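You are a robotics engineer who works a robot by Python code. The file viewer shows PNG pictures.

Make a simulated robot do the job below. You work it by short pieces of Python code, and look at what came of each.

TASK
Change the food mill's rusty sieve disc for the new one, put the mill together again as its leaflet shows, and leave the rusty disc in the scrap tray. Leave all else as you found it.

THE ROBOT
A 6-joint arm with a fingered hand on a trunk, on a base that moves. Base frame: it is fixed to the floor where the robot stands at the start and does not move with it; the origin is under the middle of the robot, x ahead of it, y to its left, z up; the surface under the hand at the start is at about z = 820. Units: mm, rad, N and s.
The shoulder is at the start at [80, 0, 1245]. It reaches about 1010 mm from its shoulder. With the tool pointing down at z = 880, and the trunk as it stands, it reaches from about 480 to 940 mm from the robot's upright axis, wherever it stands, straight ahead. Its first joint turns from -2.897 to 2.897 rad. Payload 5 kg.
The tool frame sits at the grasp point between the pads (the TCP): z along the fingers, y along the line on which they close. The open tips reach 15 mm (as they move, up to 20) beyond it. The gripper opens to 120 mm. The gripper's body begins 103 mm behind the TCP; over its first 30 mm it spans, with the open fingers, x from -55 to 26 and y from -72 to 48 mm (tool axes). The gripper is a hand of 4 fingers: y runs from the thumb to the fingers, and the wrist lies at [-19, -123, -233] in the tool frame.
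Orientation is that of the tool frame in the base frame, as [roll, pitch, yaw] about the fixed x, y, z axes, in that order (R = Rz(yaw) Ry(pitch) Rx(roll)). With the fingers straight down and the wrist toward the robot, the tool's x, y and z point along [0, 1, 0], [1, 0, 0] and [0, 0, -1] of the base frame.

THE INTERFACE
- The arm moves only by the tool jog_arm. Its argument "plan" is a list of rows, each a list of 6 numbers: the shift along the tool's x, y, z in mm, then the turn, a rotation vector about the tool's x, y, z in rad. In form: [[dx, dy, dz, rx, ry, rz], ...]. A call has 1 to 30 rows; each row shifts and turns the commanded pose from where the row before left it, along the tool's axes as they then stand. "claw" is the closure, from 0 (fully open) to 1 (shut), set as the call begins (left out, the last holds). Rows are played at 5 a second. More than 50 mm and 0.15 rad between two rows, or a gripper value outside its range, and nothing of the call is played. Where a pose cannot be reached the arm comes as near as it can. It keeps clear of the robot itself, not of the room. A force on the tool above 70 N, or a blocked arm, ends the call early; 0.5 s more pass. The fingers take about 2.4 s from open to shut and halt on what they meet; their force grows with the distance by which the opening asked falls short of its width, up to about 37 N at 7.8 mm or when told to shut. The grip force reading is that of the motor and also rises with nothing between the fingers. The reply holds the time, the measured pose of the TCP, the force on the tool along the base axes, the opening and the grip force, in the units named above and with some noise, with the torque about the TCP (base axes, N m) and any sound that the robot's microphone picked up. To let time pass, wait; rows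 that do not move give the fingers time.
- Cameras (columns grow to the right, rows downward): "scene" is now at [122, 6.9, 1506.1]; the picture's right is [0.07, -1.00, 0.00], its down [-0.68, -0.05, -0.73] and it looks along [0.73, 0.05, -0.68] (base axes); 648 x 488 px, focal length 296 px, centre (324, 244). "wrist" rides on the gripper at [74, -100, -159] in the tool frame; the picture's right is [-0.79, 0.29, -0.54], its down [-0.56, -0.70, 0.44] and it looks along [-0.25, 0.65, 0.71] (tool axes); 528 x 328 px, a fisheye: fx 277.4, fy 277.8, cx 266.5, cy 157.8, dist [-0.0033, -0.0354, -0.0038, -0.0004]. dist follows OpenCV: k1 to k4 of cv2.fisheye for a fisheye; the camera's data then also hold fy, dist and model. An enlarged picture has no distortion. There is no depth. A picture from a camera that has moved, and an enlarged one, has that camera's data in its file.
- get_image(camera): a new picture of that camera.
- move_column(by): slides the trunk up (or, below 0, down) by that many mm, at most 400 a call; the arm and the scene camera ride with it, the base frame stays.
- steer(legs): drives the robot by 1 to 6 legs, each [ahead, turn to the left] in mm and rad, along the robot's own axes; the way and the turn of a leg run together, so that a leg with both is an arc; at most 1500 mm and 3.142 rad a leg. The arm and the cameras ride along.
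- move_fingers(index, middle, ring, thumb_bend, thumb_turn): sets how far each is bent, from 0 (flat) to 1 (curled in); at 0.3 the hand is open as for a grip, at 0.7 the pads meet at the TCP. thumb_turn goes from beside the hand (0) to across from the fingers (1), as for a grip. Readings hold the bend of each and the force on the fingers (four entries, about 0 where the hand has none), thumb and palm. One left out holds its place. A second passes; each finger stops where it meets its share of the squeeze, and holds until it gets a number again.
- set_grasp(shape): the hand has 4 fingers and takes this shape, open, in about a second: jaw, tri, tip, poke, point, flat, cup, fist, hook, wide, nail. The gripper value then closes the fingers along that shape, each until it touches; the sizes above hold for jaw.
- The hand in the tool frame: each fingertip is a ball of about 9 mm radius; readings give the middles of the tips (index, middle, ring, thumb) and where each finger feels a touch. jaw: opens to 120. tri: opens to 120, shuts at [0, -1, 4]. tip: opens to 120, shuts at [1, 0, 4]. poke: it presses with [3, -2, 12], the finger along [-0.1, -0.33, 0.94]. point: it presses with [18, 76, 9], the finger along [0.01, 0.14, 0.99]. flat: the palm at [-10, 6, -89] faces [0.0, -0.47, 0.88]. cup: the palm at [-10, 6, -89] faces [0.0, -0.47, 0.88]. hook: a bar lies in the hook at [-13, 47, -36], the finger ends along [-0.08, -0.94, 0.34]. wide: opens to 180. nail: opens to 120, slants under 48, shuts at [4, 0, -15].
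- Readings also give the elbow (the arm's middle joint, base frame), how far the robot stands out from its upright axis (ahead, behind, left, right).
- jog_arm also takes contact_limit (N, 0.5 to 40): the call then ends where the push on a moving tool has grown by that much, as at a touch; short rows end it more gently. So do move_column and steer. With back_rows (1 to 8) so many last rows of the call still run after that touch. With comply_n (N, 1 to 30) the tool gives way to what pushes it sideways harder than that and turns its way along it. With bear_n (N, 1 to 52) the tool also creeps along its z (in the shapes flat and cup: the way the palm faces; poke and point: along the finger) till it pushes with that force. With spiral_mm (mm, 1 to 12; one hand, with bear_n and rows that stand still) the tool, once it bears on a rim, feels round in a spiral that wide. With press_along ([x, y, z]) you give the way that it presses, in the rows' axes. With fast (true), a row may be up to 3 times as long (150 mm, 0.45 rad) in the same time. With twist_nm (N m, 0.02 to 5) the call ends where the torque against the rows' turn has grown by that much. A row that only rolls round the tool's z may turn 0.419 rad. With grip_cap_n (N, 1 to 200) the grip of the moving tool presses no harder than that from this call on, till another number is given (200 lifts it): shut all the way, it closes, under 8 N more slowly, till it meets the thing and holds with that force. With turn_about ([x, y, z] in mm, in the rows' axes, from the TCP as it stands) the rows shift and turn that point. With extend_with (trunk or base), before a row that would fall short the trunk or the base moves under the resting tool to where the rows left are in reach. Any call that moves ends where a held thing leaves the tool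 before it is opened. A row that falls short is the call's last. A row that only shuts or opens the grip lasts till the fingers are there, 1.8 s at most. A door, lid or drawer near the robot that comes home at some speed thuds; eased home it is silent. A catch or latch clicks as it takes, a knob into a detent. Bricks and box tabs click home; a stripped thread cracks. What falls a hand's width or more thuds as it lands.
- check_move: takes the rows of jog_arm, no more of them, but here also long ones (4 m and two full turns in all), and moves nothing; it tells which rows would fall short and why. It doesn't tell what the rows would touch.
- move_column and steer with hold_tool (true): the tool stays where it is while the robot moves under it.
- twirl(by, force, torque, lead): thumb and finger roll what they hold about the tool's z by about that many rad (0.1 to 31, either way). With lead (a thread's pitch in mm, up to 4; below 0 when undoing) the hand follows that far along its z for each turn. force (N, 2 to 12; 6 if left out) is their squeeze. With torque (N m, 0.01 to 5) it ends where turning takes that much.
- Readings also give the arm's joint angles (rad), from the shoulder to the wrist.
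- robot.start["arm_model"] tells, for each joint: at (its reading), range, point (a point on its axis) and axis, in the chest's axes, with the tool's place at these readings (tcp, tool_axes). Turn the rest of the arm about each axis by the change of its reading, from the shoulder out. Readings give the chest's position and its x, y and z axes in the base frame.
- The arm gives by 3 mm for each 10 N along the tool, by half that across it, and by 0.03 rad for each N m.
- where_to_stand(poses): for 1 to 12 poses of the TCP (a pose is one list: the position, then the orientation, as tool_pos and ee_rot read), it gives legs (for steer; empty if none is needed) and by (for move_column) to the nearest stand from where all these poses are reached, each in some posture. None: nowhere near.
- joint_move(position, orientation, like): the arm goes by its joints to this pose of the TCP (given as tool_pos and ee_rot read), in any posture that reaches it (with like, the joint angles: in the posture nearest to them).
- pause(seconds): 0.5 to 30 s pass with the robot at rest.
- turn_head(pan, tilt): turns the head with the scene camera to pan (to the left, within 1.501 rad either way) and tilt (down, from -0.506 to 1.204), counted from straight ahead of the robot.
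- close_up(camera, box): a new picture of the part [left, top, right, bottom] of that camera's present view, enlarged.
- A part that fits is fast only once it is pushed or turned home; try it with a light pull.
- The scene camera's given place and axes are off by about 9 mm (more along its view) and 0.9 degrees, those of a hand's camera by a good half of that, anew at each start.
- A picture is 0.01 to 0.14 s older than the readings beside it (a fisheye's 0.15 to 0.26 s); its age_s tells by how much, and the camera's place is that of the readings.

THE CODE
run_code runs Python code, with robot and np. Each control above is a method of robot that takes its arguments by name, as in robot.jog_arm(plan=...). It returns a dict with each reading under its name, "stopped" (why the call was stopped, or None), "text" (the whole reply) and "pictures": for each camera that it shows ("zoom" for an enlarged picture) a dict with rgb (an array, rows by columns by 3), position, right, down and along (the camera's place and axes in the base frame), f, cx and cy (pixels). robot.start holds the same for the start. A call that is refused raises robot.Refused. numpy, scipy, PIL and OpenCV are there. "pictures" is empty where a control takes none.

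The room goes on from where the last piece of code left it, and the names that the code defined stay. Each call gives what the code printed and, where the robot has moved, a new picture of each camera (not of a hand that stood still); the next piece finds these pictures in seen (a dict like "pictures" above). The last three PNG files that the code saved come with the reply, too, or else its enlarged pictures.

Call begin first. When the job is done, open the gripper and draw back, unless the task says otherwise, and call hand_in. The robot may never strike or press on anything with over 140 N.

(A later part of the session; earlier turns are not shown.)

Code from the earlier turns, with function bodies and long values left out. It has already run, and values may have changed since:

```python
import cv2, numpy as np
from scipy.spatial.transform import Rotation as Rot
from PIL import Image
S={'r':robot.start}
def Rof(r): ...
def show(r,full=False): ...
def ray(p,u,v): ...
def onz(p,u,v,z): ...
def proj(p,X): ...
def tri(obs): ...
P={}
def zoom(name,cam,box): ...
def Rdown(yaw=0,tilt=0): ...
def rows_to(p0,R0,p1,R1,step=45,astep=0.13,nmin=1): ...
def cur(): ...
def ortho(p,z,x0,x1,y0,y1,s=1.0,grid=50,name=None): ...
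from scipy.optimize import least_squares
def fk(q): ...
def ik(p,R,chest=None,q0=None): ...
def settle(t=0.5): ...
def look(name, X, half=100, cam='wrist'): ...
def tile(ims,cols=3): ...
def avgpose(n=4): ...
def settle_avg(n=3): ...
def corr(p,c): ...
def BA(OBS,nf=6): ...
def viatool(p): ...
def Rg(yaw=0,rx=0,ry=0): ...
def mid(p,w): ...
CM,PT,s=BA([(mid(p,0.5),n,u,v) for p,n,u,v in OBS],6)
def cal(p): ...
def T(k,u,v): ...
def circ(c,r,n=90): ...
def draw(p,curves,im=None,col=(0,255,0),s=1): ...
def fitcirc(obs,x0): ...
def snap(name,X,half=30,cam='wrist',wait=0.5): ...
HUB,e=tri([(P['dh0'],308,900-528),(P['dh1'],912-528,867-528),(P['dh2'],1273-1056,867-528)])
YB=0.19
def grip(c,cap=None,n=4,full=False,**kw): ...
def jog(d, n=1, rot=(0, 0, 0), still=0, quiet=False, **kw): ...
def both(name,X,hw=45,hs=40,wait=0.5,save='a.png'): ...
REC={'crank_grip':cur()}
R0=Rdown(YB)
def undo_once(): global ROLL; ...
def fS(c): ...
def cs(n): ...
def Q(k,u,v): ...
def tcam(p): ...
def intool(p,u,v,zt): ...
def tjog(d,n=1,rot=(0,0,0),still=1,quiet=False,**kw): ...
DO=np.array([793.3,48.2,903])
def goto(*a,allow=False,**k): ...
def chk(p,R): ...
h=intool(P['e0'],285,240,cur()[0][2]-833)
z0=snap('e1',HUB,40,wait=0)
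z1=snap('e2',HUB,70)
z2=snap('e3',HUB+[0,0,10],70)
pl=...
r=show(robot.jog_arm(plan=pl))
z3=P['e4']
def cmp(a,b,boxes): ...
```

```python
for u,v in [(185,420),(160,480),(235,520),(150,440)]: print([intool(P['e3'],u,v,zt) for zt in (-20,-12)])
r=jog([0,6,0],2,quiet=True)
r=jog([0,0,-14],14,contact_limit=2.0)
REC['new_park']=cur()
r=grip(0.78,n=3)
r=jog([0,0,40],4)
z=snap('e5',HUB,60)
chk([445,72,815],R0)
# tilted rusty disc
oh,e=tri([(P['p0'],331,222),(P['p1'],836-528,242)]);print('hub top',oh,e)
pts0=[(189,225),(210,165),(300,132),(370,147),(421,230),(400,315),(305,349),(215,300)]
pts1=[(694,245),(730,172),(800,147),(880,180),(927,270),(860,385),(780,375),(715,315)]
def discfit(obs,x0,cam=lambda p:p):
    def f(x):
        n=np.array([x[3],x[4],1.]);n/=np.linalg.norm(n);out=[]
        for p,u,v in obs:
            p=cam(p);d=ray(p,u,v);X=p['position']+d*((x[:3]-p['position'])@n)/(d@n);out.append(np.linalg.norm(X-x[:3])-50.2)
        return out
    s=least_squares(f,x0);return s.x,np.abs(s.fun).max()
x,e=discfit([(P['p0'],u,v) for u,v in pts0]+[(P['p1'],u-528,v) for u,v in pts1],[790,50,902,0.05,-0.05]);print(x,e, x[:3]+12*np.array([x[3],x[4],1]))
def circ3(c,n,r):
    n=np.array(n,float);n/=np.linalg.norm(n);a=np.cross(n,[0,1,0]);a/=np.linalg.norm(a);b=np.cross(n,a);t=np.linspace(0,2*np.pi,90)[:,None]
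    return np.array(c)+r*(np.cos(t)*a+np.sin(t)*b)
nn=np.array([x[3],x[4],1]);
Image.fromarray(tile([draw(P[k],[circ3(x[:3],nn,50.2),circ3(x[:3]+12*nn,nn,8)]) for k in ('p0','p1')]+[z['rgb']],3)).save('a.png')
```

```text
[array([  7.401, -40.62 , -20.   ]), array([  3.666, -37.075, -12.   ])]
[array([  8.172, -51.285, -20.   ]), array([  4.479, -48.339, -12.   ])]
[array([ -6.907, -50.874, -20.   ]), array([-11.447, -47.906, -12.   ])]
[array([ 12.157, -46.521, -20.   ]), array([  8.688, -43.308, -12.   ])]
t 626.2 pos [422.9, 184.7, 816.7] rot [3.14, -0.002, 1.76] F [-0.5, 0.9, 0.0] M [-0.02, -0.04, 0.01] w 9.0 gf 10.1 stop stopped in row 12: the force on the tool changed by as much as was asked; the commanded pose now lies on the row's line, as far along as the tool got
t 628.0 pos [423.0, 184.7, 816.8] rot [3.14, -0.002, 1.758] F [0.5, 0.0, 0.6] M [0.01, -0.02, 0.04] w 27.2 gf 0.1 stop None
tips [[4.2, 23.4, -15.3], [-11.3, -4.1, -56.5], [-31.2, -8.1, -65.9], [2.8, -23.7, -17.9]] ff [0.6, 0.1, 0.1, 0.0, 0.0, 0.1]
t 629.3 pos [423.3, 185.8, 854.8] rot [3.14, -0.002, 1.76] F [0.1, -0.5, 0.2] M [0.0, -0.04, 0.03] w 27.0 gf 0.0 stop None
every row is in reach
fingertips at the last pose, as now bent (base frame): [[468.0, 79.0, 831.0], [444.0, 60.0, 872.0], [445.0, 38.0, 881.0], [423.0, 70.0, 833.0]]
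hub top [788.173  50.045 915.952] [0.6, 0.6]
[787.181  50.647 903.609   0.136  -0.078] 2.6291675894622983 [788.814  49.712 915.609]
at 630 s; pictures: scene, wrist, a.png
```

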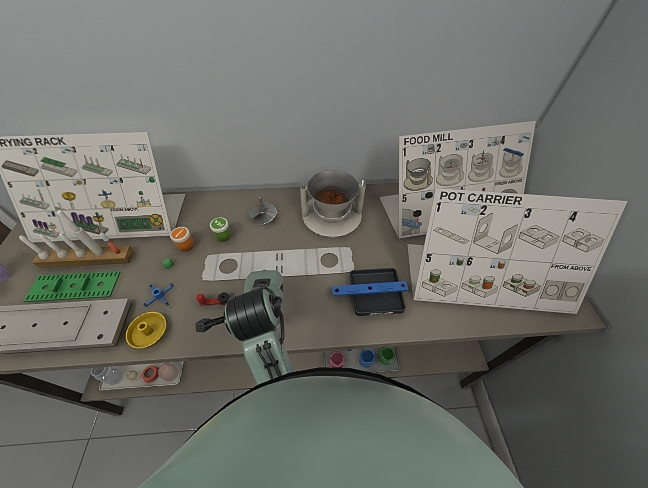

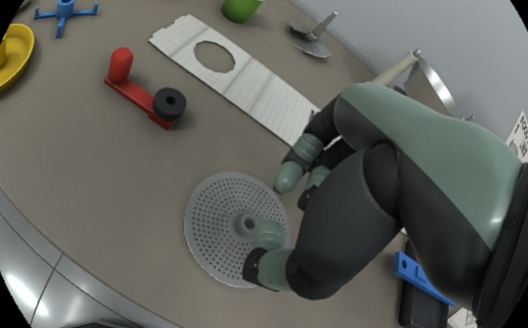

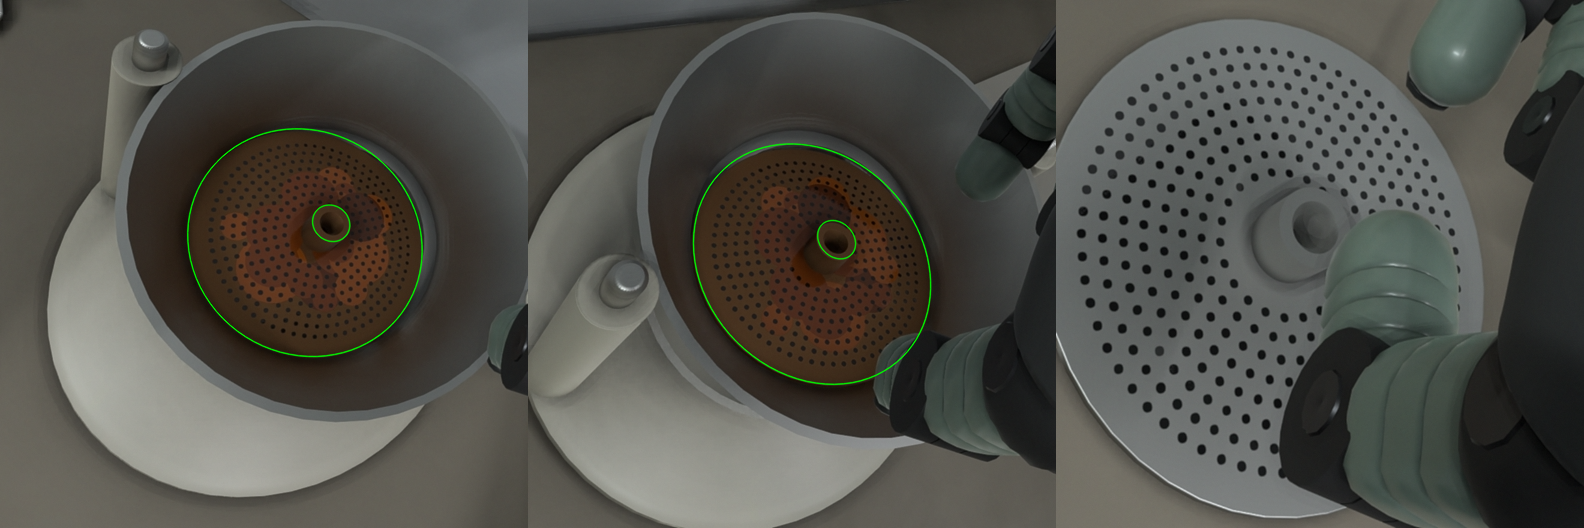

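```python
def Rn(n,yaw):
    n=np.array(n,float);n/=np.linalg.norm(n);ax=np.cross([0,0,1],n)
    return Rot.from_rotvec(ax/max(np.linalg.norm(ax),1e-9)*np.arcsin(np.linalg.norm(ax))).as_matrix()@Rdown(yaw)
RT=Rn(nn,YB);ohub=(oh+x[:3]+12*nn)/2
pT=ohub-RT@np.array([4,-1.3,-18]);print(pT,RT[:,2])
goto([500,170,930],R0,quiet=True)
goto([650,100,1010],R0,quiet=True)
goto(pT-RT[:,2]*100,RT,quiet=True)
goto(pT-RT[:,2]*45,RT,step=10,contact_limit=3,fine=1)
z=snap('p2',ohub,75)
print(S['r']['fingertips'])
Image.fromarray(draw(z,[circ3(x[:3],nn,50.2),circ3(ohub,nn,8)])).save('a.png')
```

```text
[788.068  47.603 897.442] [-0.134  0.077 -0.988]
t 637.0 pos [794.8, 43.3, 942.1] rot [-3.029, -0.099, 1.756] F [0.4, -0.4, -0.9] M [0.01, 0.04, -0.01] w 27.0 gf 0.1 stop None
[[4.2, 23.4, -15.3], [-11.3, -4.1, -56.5], [-31.1, -8.4, -65.8], [2.8, -23.7, -17.9]]
at 638 s; pictures: scene, wrist, a.png
```

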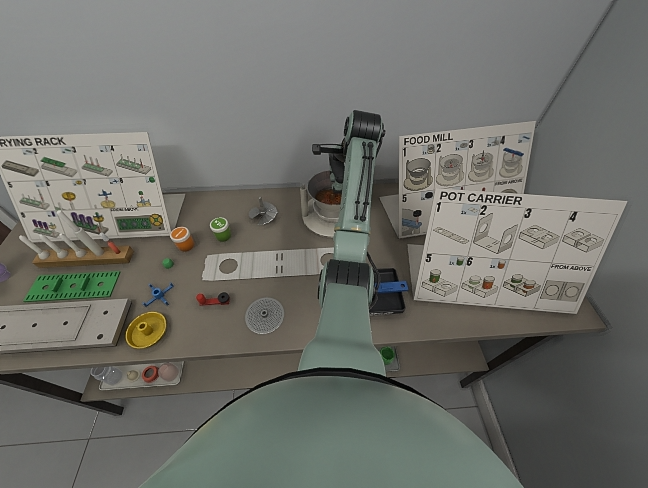

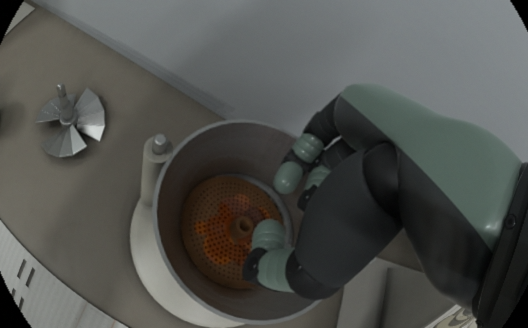

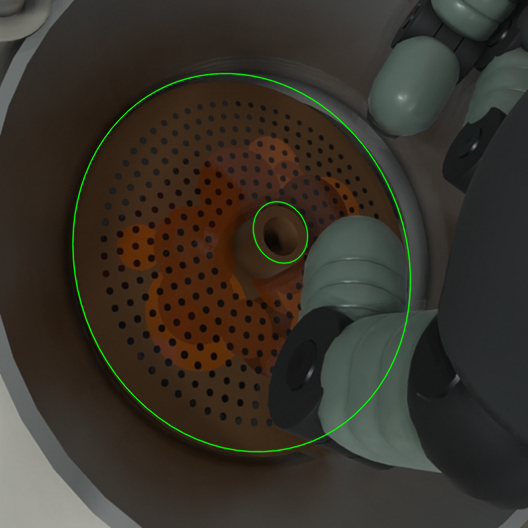

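```python
h=intool(z,281,236,27);print(h)
tjog([h[0]-4.0,h[1]+1.0,0],quiet=True)
r=tjog([0,0,32],11,still=0,contact_limit=2.5)
z=snap('p3',ohub,50);print(S['r'].get('touch'),S['r']['finger forces'],S['r']['mean force'])
```

```text
[ 4.014 -2.898 27.   ]
t 640.9 pos [789.2, 46.2, 910.6] rot [-3.018, -0.102, 1.753] F [0.4, 0.3, 0.2] M [0.02, -0.04, -0.02] w 27.0 gf 0.1 stop None
None [0.0, 0.0, 0.0, 0.1, 0.1, 0.0] [-0.01, -0.41, -0.13]
at 641 s; pictures: scene, wrist, 605_zoom.png
```

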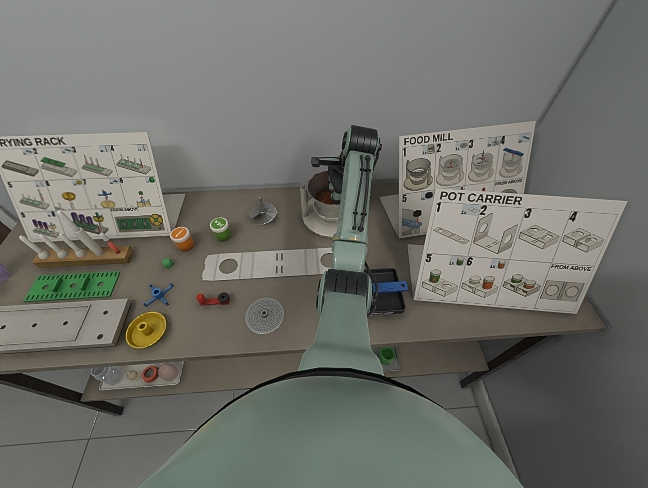

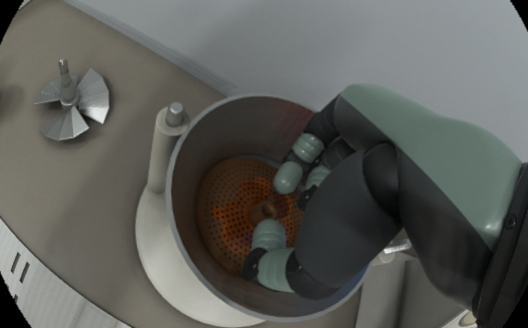

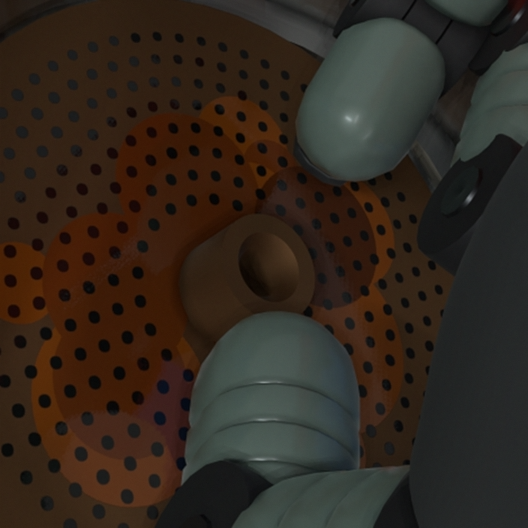

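```python
h=intool(z,269,267,-5);print(h)
tjog([h[0]-3.8,h[1]+1.0,0],quiet=True)
r=tjog([0,0,18],18,still=0,contact_limit=2.0)
z=snap('p4',ohub,50);print(S['r'].get('touch'),S['r']['finger forces'],S['r']['mean force'],S['r']['fingertips'])
```

```text
[ 3.813  0.046 -5.   ]
t 646.2 pos [788.0, 48.0, 895.8] rot [-3.018, -0.102, 1.753] F [-0.1, 0.5, -0.2] M [0.0, 0.0, -0.02] w 26.9 gf 0.0 stop stopped in row 18: the force on the tool changed by as much as was asked; the commanded pose now lies on the row's line, as far along as the tool got
[[7.9, 17.3, -5.9], None, None, None] [0.4, 0.1, 0.0, 0.0, 0.3, 0.0] [0.48, -0.31, 0.64] [[3.7, 22.3, -14.5], [-11.3, -4.1, -56.5], [-31.1, -8.4, -65.8], [2.8, -23.7, -17.9]]
at 647 s; pictures: scene, wrist, 611_zoom.png
```

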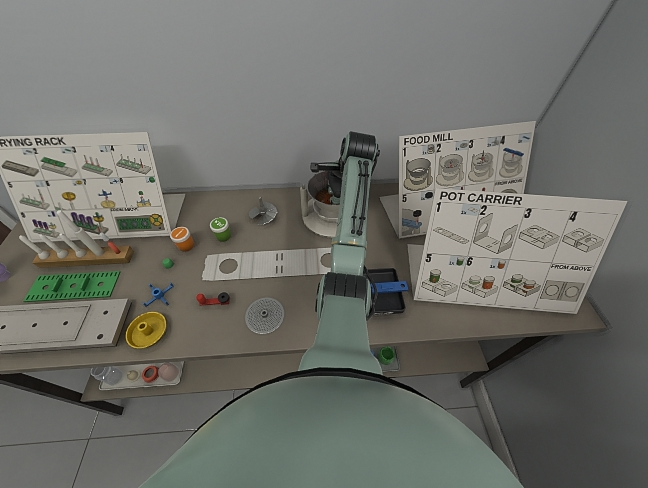

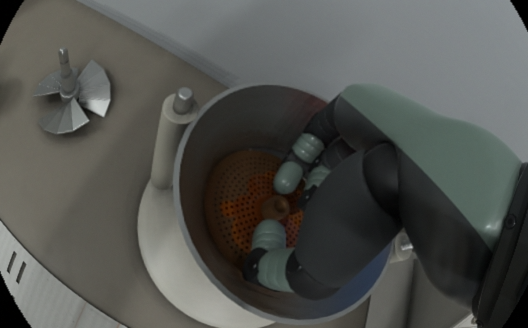

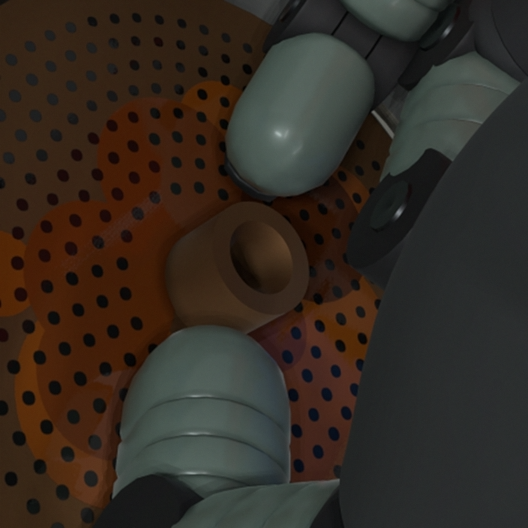

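```python
for zt in (-18.5,-17.5,-16.5): print(intool(z,262,258,zt))
h=intool(z,262,258,-17.3)
if abs(h[0]-3.6)>0.8: tjog([h[0]-3.6,0,0],quiet=True)
r=grip(1.0,10,n=6,bear_n=3.5);print(r['touch'],r['mean force'])
z1=snap('p5',ohub,70)
r=jog([0,0,12],6,still=3);print(r['mean force'],r['touch'],r['fingertips'])
z2=snap('p6',ohub+[0,0,10],70)
Image.fromarray(tile([z1['rgb'],z2['rgb']],2)).save('a.png')
```

```text
[  2.142  -0.122 -18.5  ]
[  1.643   0.598 -17.5  ]
[  1.145   1.318 -16.5  ]
t 650.0 pos [787.6, 46.5, 894.6] rot [-3.02, -0.102, 1.753] F [3.5, 1.5, 3.5] M [0.02, 0.04, -0.04] w 10.9 gf 10.2 stop None
tips [[5.0, 12.9, -15.2], [-11.2, -2.8, -70.3], [-32.6, -6.0, -78.3], [3.1, -17.3, -17.0]] ff [13.1, 0.0, 0.0, 0.1, 7.6, 0.0]
[[6.0, 6.8, -12.9], None, None, [4.2, -9.0, -17.5]] [3.47, 0.68, 3.38]
t 652.4 pos [786.9, 46.4, 905.3] rot [-3.018, -0.1, 1.753] F [-0.3, -0.7, -1.0] M [-0.01, 0.0, -0.01] w 9.6 gf 9.9 stop None
[-0.15, 0.17, -0.93] [[6.2, 5.7, -14.9], None, None, [2.2, -8.8, -17.4]] [[5.0, 12.9, -15.2], [-11.2, -2.8, -70.3], [-32.6, -6.0, -78.3], [3.1, -17.3, -17.0]]
at 653 s; pictures: scene, wrist, a.png
```

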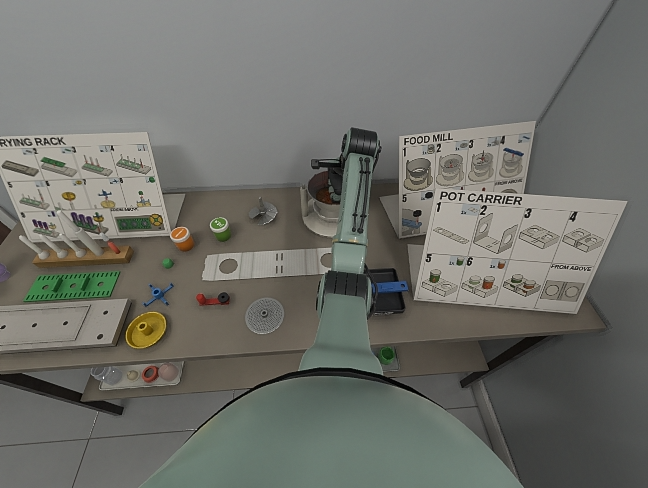

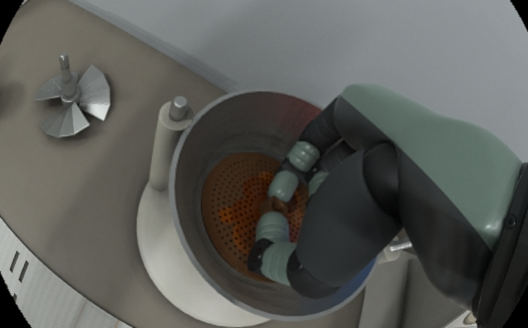

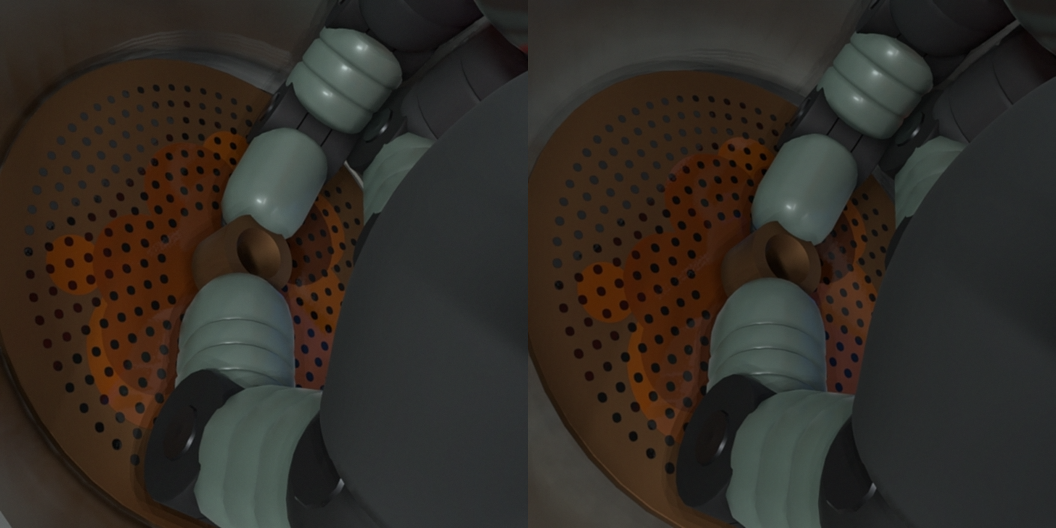

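```python
goto([791,45,925],R0,step=5,astep=0.04,quiet=True)
pl=[[0,7,0,0,0,0],[0]*6,[0,-7,0,0,0,0],[0]*6,[-7,0,0,0,0,0],[0]*6,[7,0,0,0,0,0],[0]*6,[0]*6]
r=show(robot.jog_arm(plan=pl));print(r['touch'],r['fingertips'])
assert not r['stopped'] and r['width']>8
goto([791,45,968],R0,step=6,quiet=True)
z=snap('p7',cur()[0]+[0,0,16],70);print(S['r']['touch'],S['r']['width'])
```

```text
t 656.2 pos [790.3, 44.2, 926.3] rot [3.141, 0.002, 1.758] F [-0.4, 0.3, -0.7] M [-0.01, -0.02, 0.02] w 9.6 gf 10.1 stop None
[[5.0, 6.4, -15.0], None, None, [3.0, -9.2, -16.7]] [[5.0, 12.9, -15.2], [-11.2, -2.8, -70.3], [-32.6, -6.0, -78.3], [3.1, -17.3, -17.0]]
[[6.3, 6.2, -15.1], None, None, [3.0, -9.5, -17.2]] 9.6
at 659 s; pictures: scene, wrist, 628_zoom.png
```

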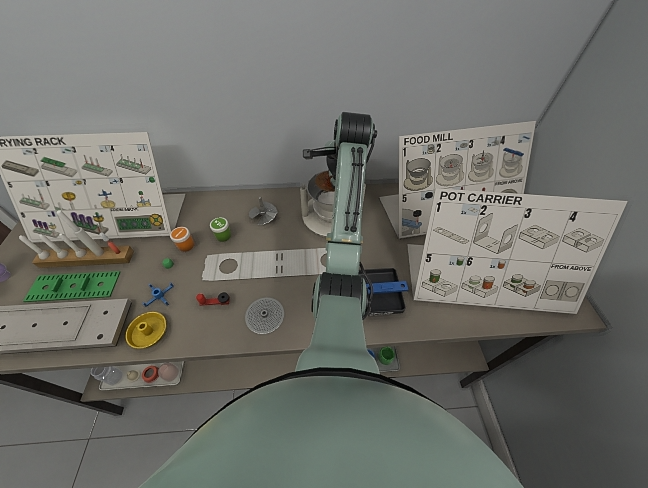

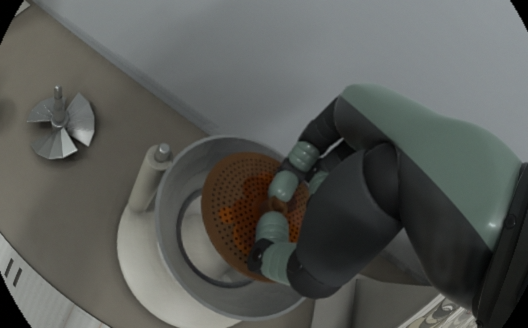

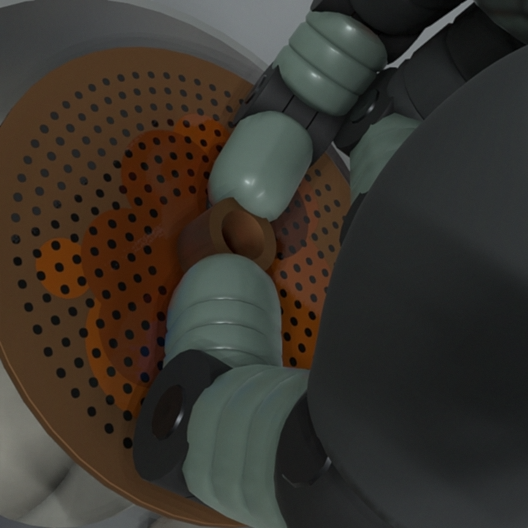

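```python
def smooth(p,R=None,vmax=10,amax=0.06,**kw):
    p0,Rr=cur();p=np.array(p,float);R=Rr if R is None else R
    q,e=ik(p,R)
    if e>1: raise Exception('out of reach')
    rv=Rot.from_matrix(Rr.T@R).as_rotvec()
    n=int(np.clip(np.ceil(1.57*max(np.linalg.norm(p-p0)/vmax,np.linalg.norm(rv)/amax)),4,30))
    s=(1-np.cos(np.linspace(0,np.pi,n+1)))/2;rows=[];Rk=Rr.copy()
    for ds in np.diff(s):
        rows.append([float(x) for x in list(Rk.T@(p-p0)*ds)+list(rv*ds)]);Rk=Rk@Rot.from_rotvec(rv*ds).as_matrix()
    r=robot.jog_arm(plan=rows,**kw);show(r)
    if r['stopped']: raise Exception(r['stopped'])
    if np.linalg.norm(cur()[0]-p)>6: print(r['text']);raise Exception('short')
    return r
smooth([640,55,968],R0)
smooth([590,78,872],R0)
smooth([446,70,866],R0)
smooth([446,70,832],R0,vmax=6)
both('p8',cur()[0],130,70)
```

```text
t 663.6 pos [639.2, 54.5, 967.3] rot [3.135, -0.007, 1.759] F [0.4, -0.1, -0.7] M [0.02, 0.01, 0.01] w 10.1 gf 9.9 stop None
t 667.4 pos [592.1, 79.0, 871.3] rot [-3.138, 0.002, 1.759] F [0.5, -0.1, -0.3] M [-0.01, -0.01, -0.02] w 10.1 gf 9.9 stop None
t 672.3 pos [445.1, 68.8, 866.6] rot [-3.138, 0.002, 1.759] F [0.1, 0.1, -0.7] M [0.0, 0.03, 0.01] w 9.2 gf 9.8 stop None
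t 674.6 pos [446.6, 71.2, 831.3] rot [3.137, 0.006, 1.76] F [-1.0, 0.2, -0.3] M [0.0, -0.01, 0.02] w 9.2 gf 9.7 stop None
at 675 s; pictures: scene, wrist, a.png
```

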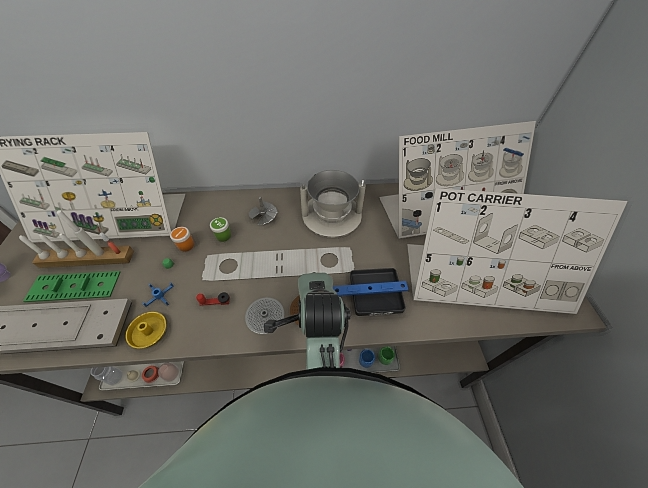

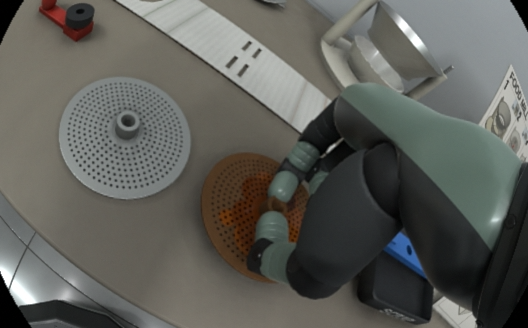

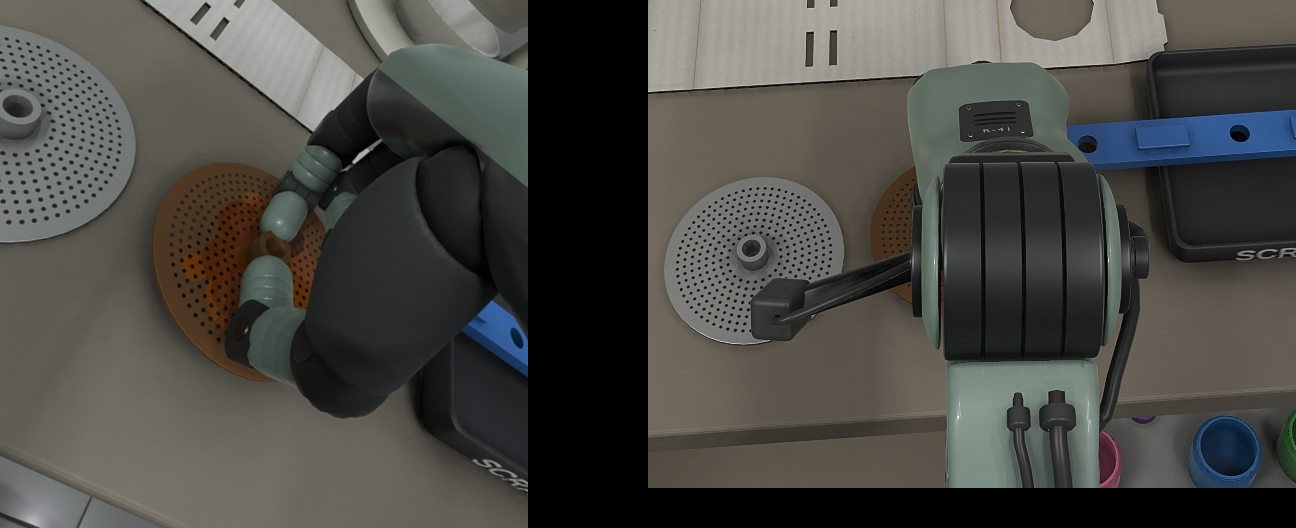

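```python
r=jog([0,0,-20],20,contact_limit=2.0)
r=settle(0.5);print(r['mean force'],r['touch'])
REC['old_park']=cur()
r=grip(0.78,n=3)
r=jog([0,0,45],4)
z=snap('q0',[445,74,826],70)
goto([520,70,920],R0,quiet=True)
goto([680,20,1010],R0,quiet=True)
ims=[z['rgb']]
for k,(p,yaw) in enumerate([([800,-10,990],0.19),([770,30,990],-0.7),([820,0,1000],0.8)]):
    goto(p,Rdown(yaw),quiet=True);z=snap('q%d'%(k+1),DO,85,wait=0.8)
    ims.append(draw(z,[PT['pin'],PT['stud']]))
Image.fromarray(tile(ims,2)).save('a.png')
```

```text
t 679.2 pos [446.3, 70.6, 816.1] rot [3.137, 0.006, 1.76] F [0.0, 0.2, -0.3] M [-0.01, -0.02, 0.01] w 10.7 gf 9.9 stop stopped in row 18: the force on the tool changed by as much as was asked; the commanded pose now lies on the row's line, as far along as the tool got
[-0.11, 0.09, 0.36] [[4.3, 5.5, -12.7], None, None, [3.1, -10.7, -17.1]]
t 681.6 pos [446.3, 70.5, 816.0] rot [3.137, 0.006, 1.76] F [0.6, 0.4, 0.2] M [-0.01, 0.02, 0.0] w 24.0 gf 0.0 stop None
tips [[3.4, 17.8, -15.8], [-11.4, -4.5, -59.1], [-32.4, -8.1, -69.6], [2.6, -19.7, -18.0]] ff [0.0, 0.0, 0.1, 0.0, 0.1, 0.0]
t 682.9 pos [446.9, 69.5, 860.2] rot [3.137, 0.006, 1.76] F [-0.2, -0.1, -0.4] M [0.0, -0.03, 0.0] w 26.1 gf 0.1 stop None
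at 695 s; pictures: scene, wrist, a.png
```

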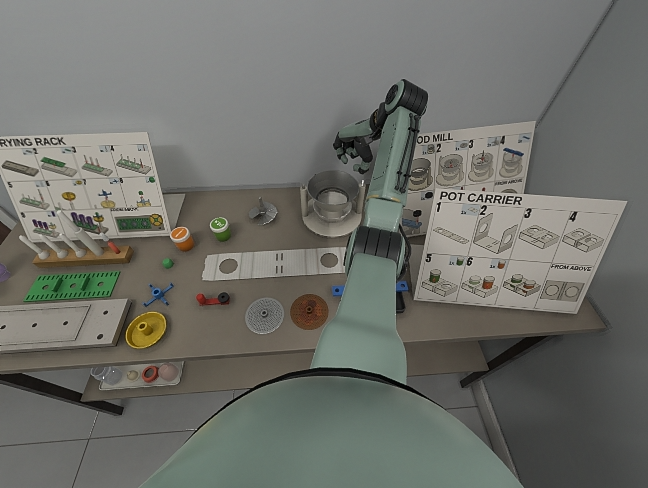

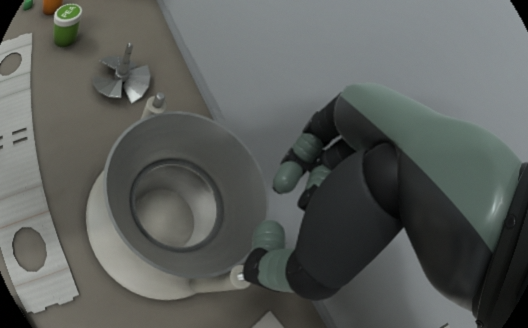

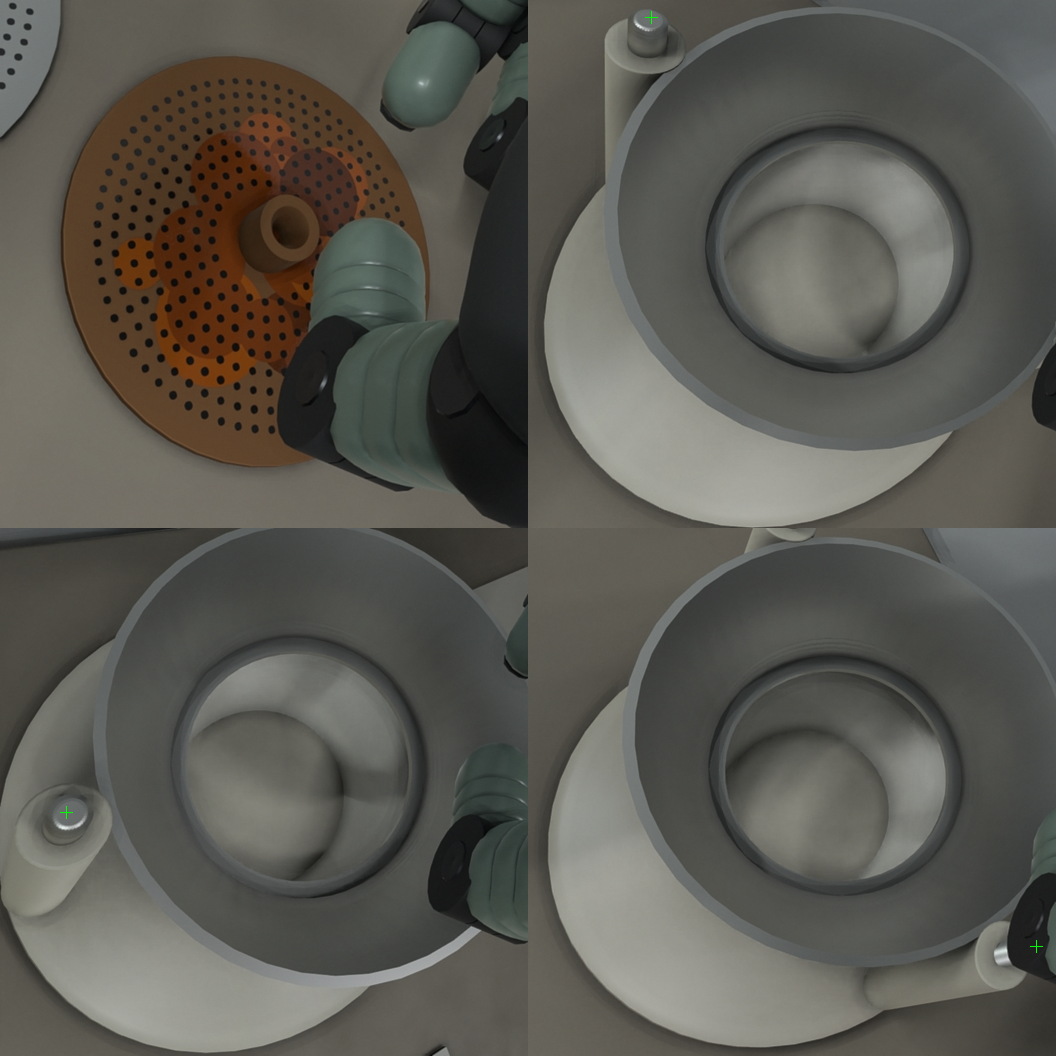

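```python
def Qq(k,u,v): return (P['q%d'%k],u%528,v%528)
print('seat',fitcirc([Qq(1,706,250),Qq(1,835,127),Qq(1,971,250),Qq(1,840,373),Qq(2,172,770),Qq(2,295,637),Qq(2,427,765),Qq(2,305,897),Qq(3,709,775),Qq(3,835,654),Qq(3,963,778),Qq(3,840,895)],[793,48,896,52]))
NH=onz(P['e5'],259,228,833);print(NH)
goto([780,30,1015],R0,quiet=True)
goto([620,120,1000],R0,quiet=True)
goto([470,185,900],R0,quiet=True,claw=0.77)
goto(NH-R0@np.array([3.8,-1,12]),R0,fine=1,step=20)
z=snap('e6',NH,45)
```

```text
seat (array([792.248,  47.577, 898.659,  50.699]), np.float64(0.8853032066935285))
[420.615 187.983 833.   ]
t 701.4 pos [424.4, 185.5, 844.8] rot [-3.14, 0.0, 1.77] F [-0.4, 0.3, 0.4] M [0.01, -0.03, -0.01] w 26.8 gf 0.0 stop None
at 702 s; pictures: scene, wrist, 669_zoom.png
```

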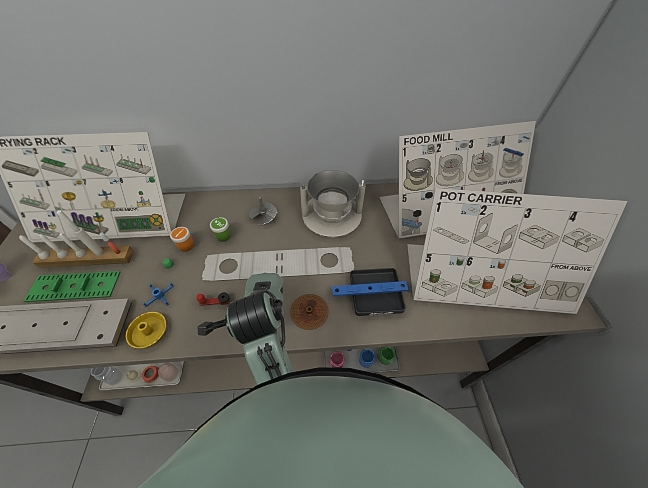

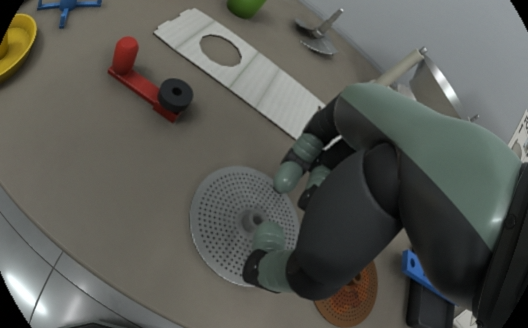

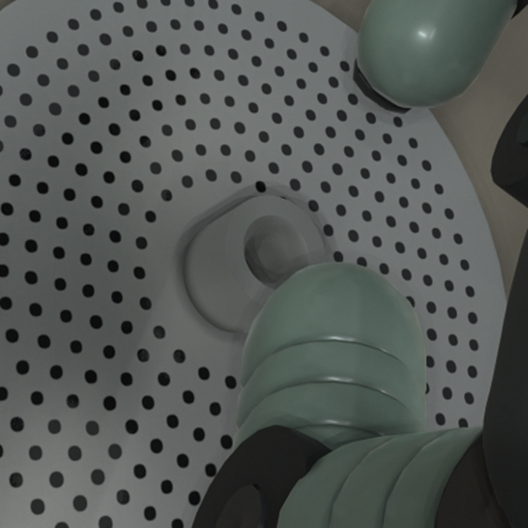

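```python
h=intool(z,277,253,11.8);print(h)
tjog([h[0]-3.6,h[1]+1.0,0],quiet=True)
r=jog([0,0,-20],7,contact_limit=3)
if not r['stopped']: r=jog([0,0,-14],14,contact_limit=2.5)
z0=snap('e7',NH,45)
r=grip(1.0,10,n=6,bear_n=4);print(r['touch'],r['mean force'])
r=jog([0,0,14],7,still=3);print(r['mean force'],r['touch'],r['fingertips'])
z1=snap('e8',cur()[0]+[0,8,8],80)
Image.fromarray(tile([z0['rgb'],z1['rgb']],2)).save('a.png')
```

```text
[ 1.266 -0.28  11.8  ]
t 704.8 pos [422.7, 183.0, 824.2] rot [-3.14, 0.0, 1.768] F [0.2, 0.4, 0.1] M [-0.01, 0.01, -0.01] w 26.8 gf 0.0 stop None
t 707.6 pos [422.8, 184.2, 816.3] rot [3.141, 0.0, 1.768] F [0.4, 0.9, 1.6] M [0.04, -0.03, -0.02] w 28.2 gf 0.1 stop stopped in row 11: the force on the tool changed by as much as was asked; the commanded pose now lies on the row's line, as far along as the tool got
t 710.9 pos [423.1, 183.8, 816.5] rot [3.138, -0.003, 1.768] F [2.3, -0.2, 4.8] M [0.06, -0.06, -0.02] w 9.1 gf 9.7 stop None
tips [[4.6, 11.7, -15.1], [-11.2, -2.7, -69.1], [-32.4, -5.5, -77.5], [2.2, -17.8, -17.6]] ff [12.3, 0.0, 0.0, 0.1, 8.5, 0.0]
[[5.2, 7.1, -11.4], None, None, [4.1, -10.0, -16.4]] [0.86, -0.24, 4.47]
t 712.9 pos [423.1, 183.5, 828.4] rot [3.14, 0.001, 1.767] F [0.1, 0.3, -0.9] M [-0.03, -0.03, 0.02] w 8.2 gf 10.0 stop None
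[-0.27, -0.29, -0.92] [[4.8, 5.0, -15.0], None, None, [3.9, -10.0, -16.4]] [[4.6, 11.7, -15.1], [-11.2, -2.7, -69.1], [-32.4, -5.5, -77.5], [2.9, -17.4, -15.8]]
at 713 s; pictures: scene, wrist, a.png
```

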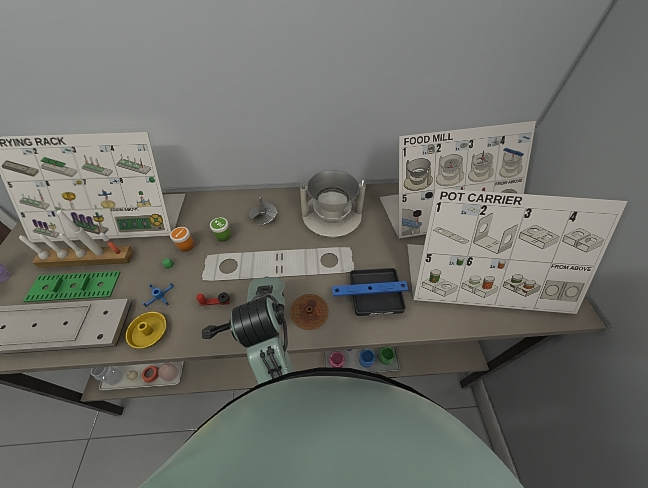

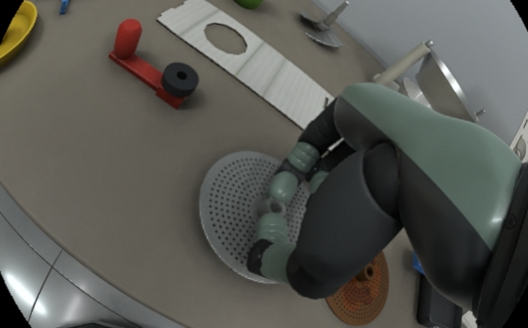

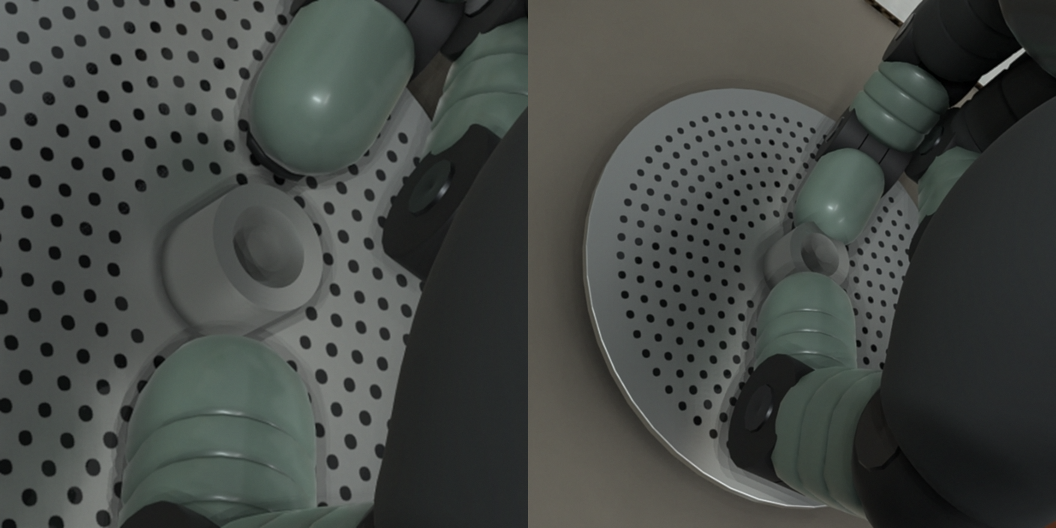

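```python
def dots(p,amin=8,amax=220):
    g=cv2.cvtColor(p['rgb'],cv2.COLOR_RGB2GRAY).astype(np.float32)
    bg=cv2.morphologyEx(g,cv2.MORPH_CLOSE,cv2.getStructuringElement(cv2.MORPH_ELLIPSE,(21,21)))
    m=((g<0.62*bg)&(bg>35)).astype(np.uint8)
    n,lab,st,ce=cv2.connectedComponentsWithStats(m)
    return np.array([ce[i] for i in range(1,n) if amin<=st[i,4]<=amax and st[i,4]>0.55*st[i,2]*st[i,3] and 0.55<st[i,2]/st[i,3]<1.8])+0.5
d=dots(P['d1']);X=np.array([onz(P['d1'],u,v,821.8) for u,v in d])
def f(c): 
    r=np.linalg.norm(X[:,:2]-c,axis=1);return r
c=np.array([421.19,182.64]);
for it in range(3):
    rr=f(c);srt=np.sort(rr);br=np.where(np.diff(srt)>0.9)[0];RINGS=np.array([g.mean() for g in np.split(srt,br+1) if len(g)>8])
    c=least_squares(lambda c:f(c)-RINGS[np.abs(f(c)[:,None]-RINGS).argmin(1)],c,loss='soft_l1',f_scale=0.2).x
print(len(d),c,RINGS)
def ringfit(p,x0,up=1):
    d=dots(p);D=np.array([ray(p,u,v) for u,v in d])
    def rad(x):
        n=np.array([x[3],x[4],1.]);n/=np.linalg.norm(n)
        X=p['position']+D*(((x[:3]-p['position'])@n)/(D@n))[:,None];return np.linalg.norm(X-x[:3],axis=1)
    def f(x):
        r=rad(x);return r-RINGS[np.abs(r[:,None]-RINGS).argmin(1)]
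    best=None;rng=np.random.default_rng(0)
    for t in range(25):
        s=least_squares(f,np.array(x0,float)+(t>0)*rng.normal(size=5)*[1.2,1.2,1.5,0.03,0.03],loss='cauchy',f_scale=0.2,x_scale=[1,1,1,0.02,0.02])
        if best is None or s.cost<best.cost: best=s
    ok=np.abs(best.fun)<0.4
    print('dots',len(d),'ok',ok.sum(),'rms',np.sqrt(np.mean(best.fun[ok]**2)).round(3),best.x)
    return best.x
xt=ringfit(tcam(P['e8']),[4.5,-2.5,-6,0,0])
_=ringfit(tcam(P['e3']),[4.5,-1.5,-6,0,0]);_=ringfit(P['d0'],[421,182.6,822,0,0]);_=ringfit(P['d2'],[421,182.6,822,0,0]);_=ringfit(P['e5'],[421,188,822,0,0]);_=ringfit(P['e7'],[421,188,822,0,0])
```

```text
344 [420.677 182.818] [14.988 18.992 23.021 27.01  31.015 35.001 39.017 43.025]
dots 198 ok 194 rms 0.033 [ 4.495 -2.637 -6.356 -0.021 -0.034]
dots 197 ok 193 rms 0.042 [ 3.081 -1.527 -6.288 -0.004 -0.051]
dots 344 ok 344 rms 0.034 [421.118 182.161 821.219  -0.002   0.001]
dots 345 ok 344 rms 0.031 [421.353 182.939 821.349  -0.002  -0.002]
dots 249 ok 246 rms 0.029 [420.896 187.947 821.041  -0.001   0.001]
dots 155 ok 154 rms 0.067 [420.851 188.38  822.976  -0.002   0.001]
at 713 s; pictures: none, as the robot has not moved
```

```python
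def Rlevel(nt,yaw):
    nt=np.array(nt,float);nt/=np.linalg.norm(nt);ax=np.cross(nt,[0,0,1])
    return Rdown(yaw)@Rot.from_rotvec(ax).as_matrix()
RD=Rlevel([xt[3],xt[4],1],YB);print(RD@np.array([xt[3],xt[4],1]))
SEAT=np.array([792.7,47.7,896.4])
pD=SEAT-RD@xt[:3];print(pD)
smooth([440,180,875],R0,vmax=7)
smooth([620,90,975],R0,vmax=11)
smooth([pD[0],pD[1],975],RD)
z=snap('e9',cur()[0]+[0,8,8],80);x9=ringfit(tcam(z),xt)
smooth(pD+[0,0,22],RD,vmax=6)
z=snap('e10',cur()[0]+[0,8,8],100);x10=ringfit(z,np.r_[SEAT+[0,0,22],0,0]);print(S['r']['mean force'])
Image.fromarray(draw(z,[circ([792.7,47.7,944],79.4),PT['pin']])).save('a.png')
```

```text
[-0.    -0.    -1.001]
[796.326  43.957 890.043]
t 716.1 pos [440.5, 179.0, 874.5] rot [3.139, -0.002, 1.758] F [0.4, -0.6, -1.3] M [0.01, -0.03, 0.01] w 8.2 gf 9.0 stop None
t 722.3 pos [620.7, 91.8, 973.0] rot [3.139, -0.002, 1.758] F [-1.1, -0.1, -0.2] M [0.01, 0.02, 0.02] w 8.2 gf 10.2 stop None
t 728.2 pos [795.9, 44.0, 975.6] rot [3.111, -0.017, 1.762] F [-0.2, 0.1, -0.6] M [-0.01, 0.0, -0.01] w 8.3 gf 9.6 stop None
dots 197 ok 194 rms 0.047 [ 4.798 -2.871 -6.269 -0.013 -0.018]
t 732.5 pos [796.1, 45.4, 912.5] rot [3.11, -0.027, 1.761] F [0.1, -0.6, -0.9] M [0.0, -0.03, 0.0] w 8.8 gf 9.5 stop None
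dots 196 ok 193 rms 0.044 [792.108  49.23  918.785   0.003  -0.02 ]
[-0.36, 0.25, -0.89]
at 733 s; pictures: scene, wrist, a.png
```

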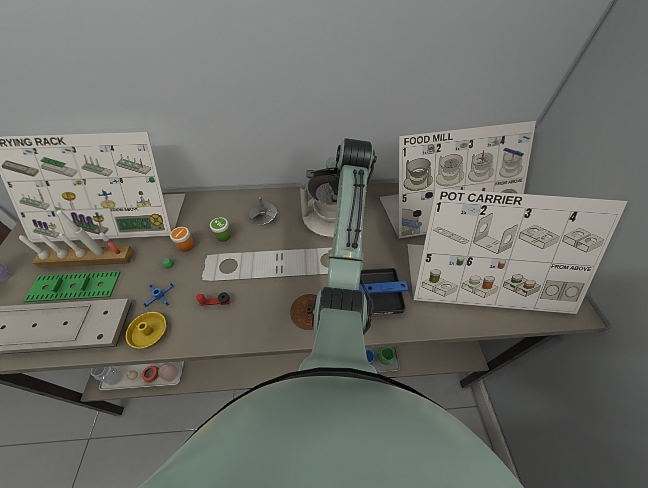

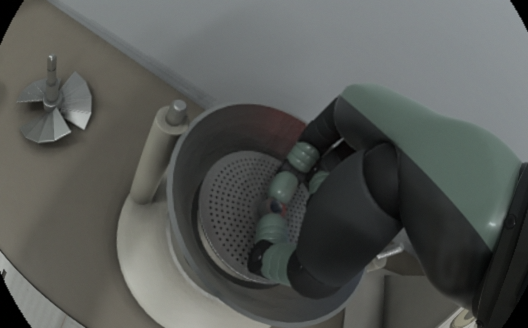

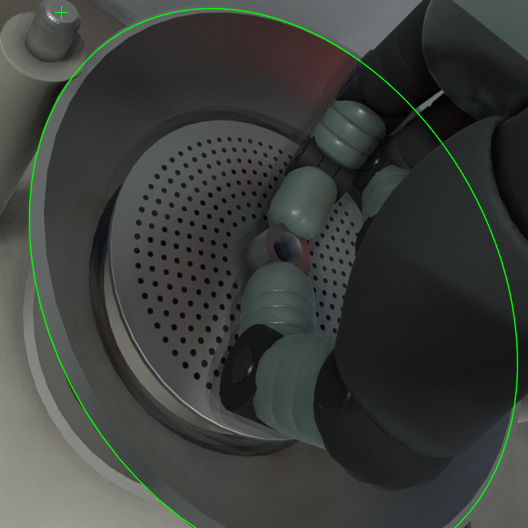

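```python
xt=ringfit(tcam(P['e10']),x9)
RD=Rlevel([xt[3],xt[4],1],YB);pD=SEAT-RD@xt[:3];print(pD)
goto(pD+[0,0,12],RD,step=4,astep=0.01,fine=1)
r=jog([0,0,-18],18,contact_limit=2.0)
z=snap('e11',cur()[0]+[0,8,8],100);x11=ringfit(z,np.r_[SEAT,0,0]);print(S['r']['mean force'],S['r']['touch'],S['r']['finger forces'])
```

```text
dots 196 ok 193 rms 0.044 [ 4.487 -2.785 -6.153 -0.005 -0.029]
[796.451  43.885 890.307]
t 734.4 pos [797.2, 43.0, 902.4] rot [3.112, -0.004, 1.759] F [0.3, -0.1, -1.8] M [0.03, 0.01, -0.01] w 8.8 gf 10.6 stop None
t 737.8 pos [797.1, 43.7, 890.9] rot [3.112, -0.004, 1.759] F [0.8, 1.3, 2.0] M [0.01, 0.01, -0.01] w 8.8 gf 9.8 stop stopped in row 14: the force on the tool changed by as much as was asked; the commanded pose now lies on the row's line, as far along as the tool got
dots 191 ok 190 rms 0.044 [793.638  48.323 897.561  -0.001   0.   ]
[-0.23, 0.06, 0.44] [[4.1, 5.3, -13.7], None, None, [2.8, -10.5, -16.2]] [8.9, 0.0, 0.0, 0.0, 9.3, 0.1]
at 738 s; pictures: scene, wrist, 699_zoom.png
```

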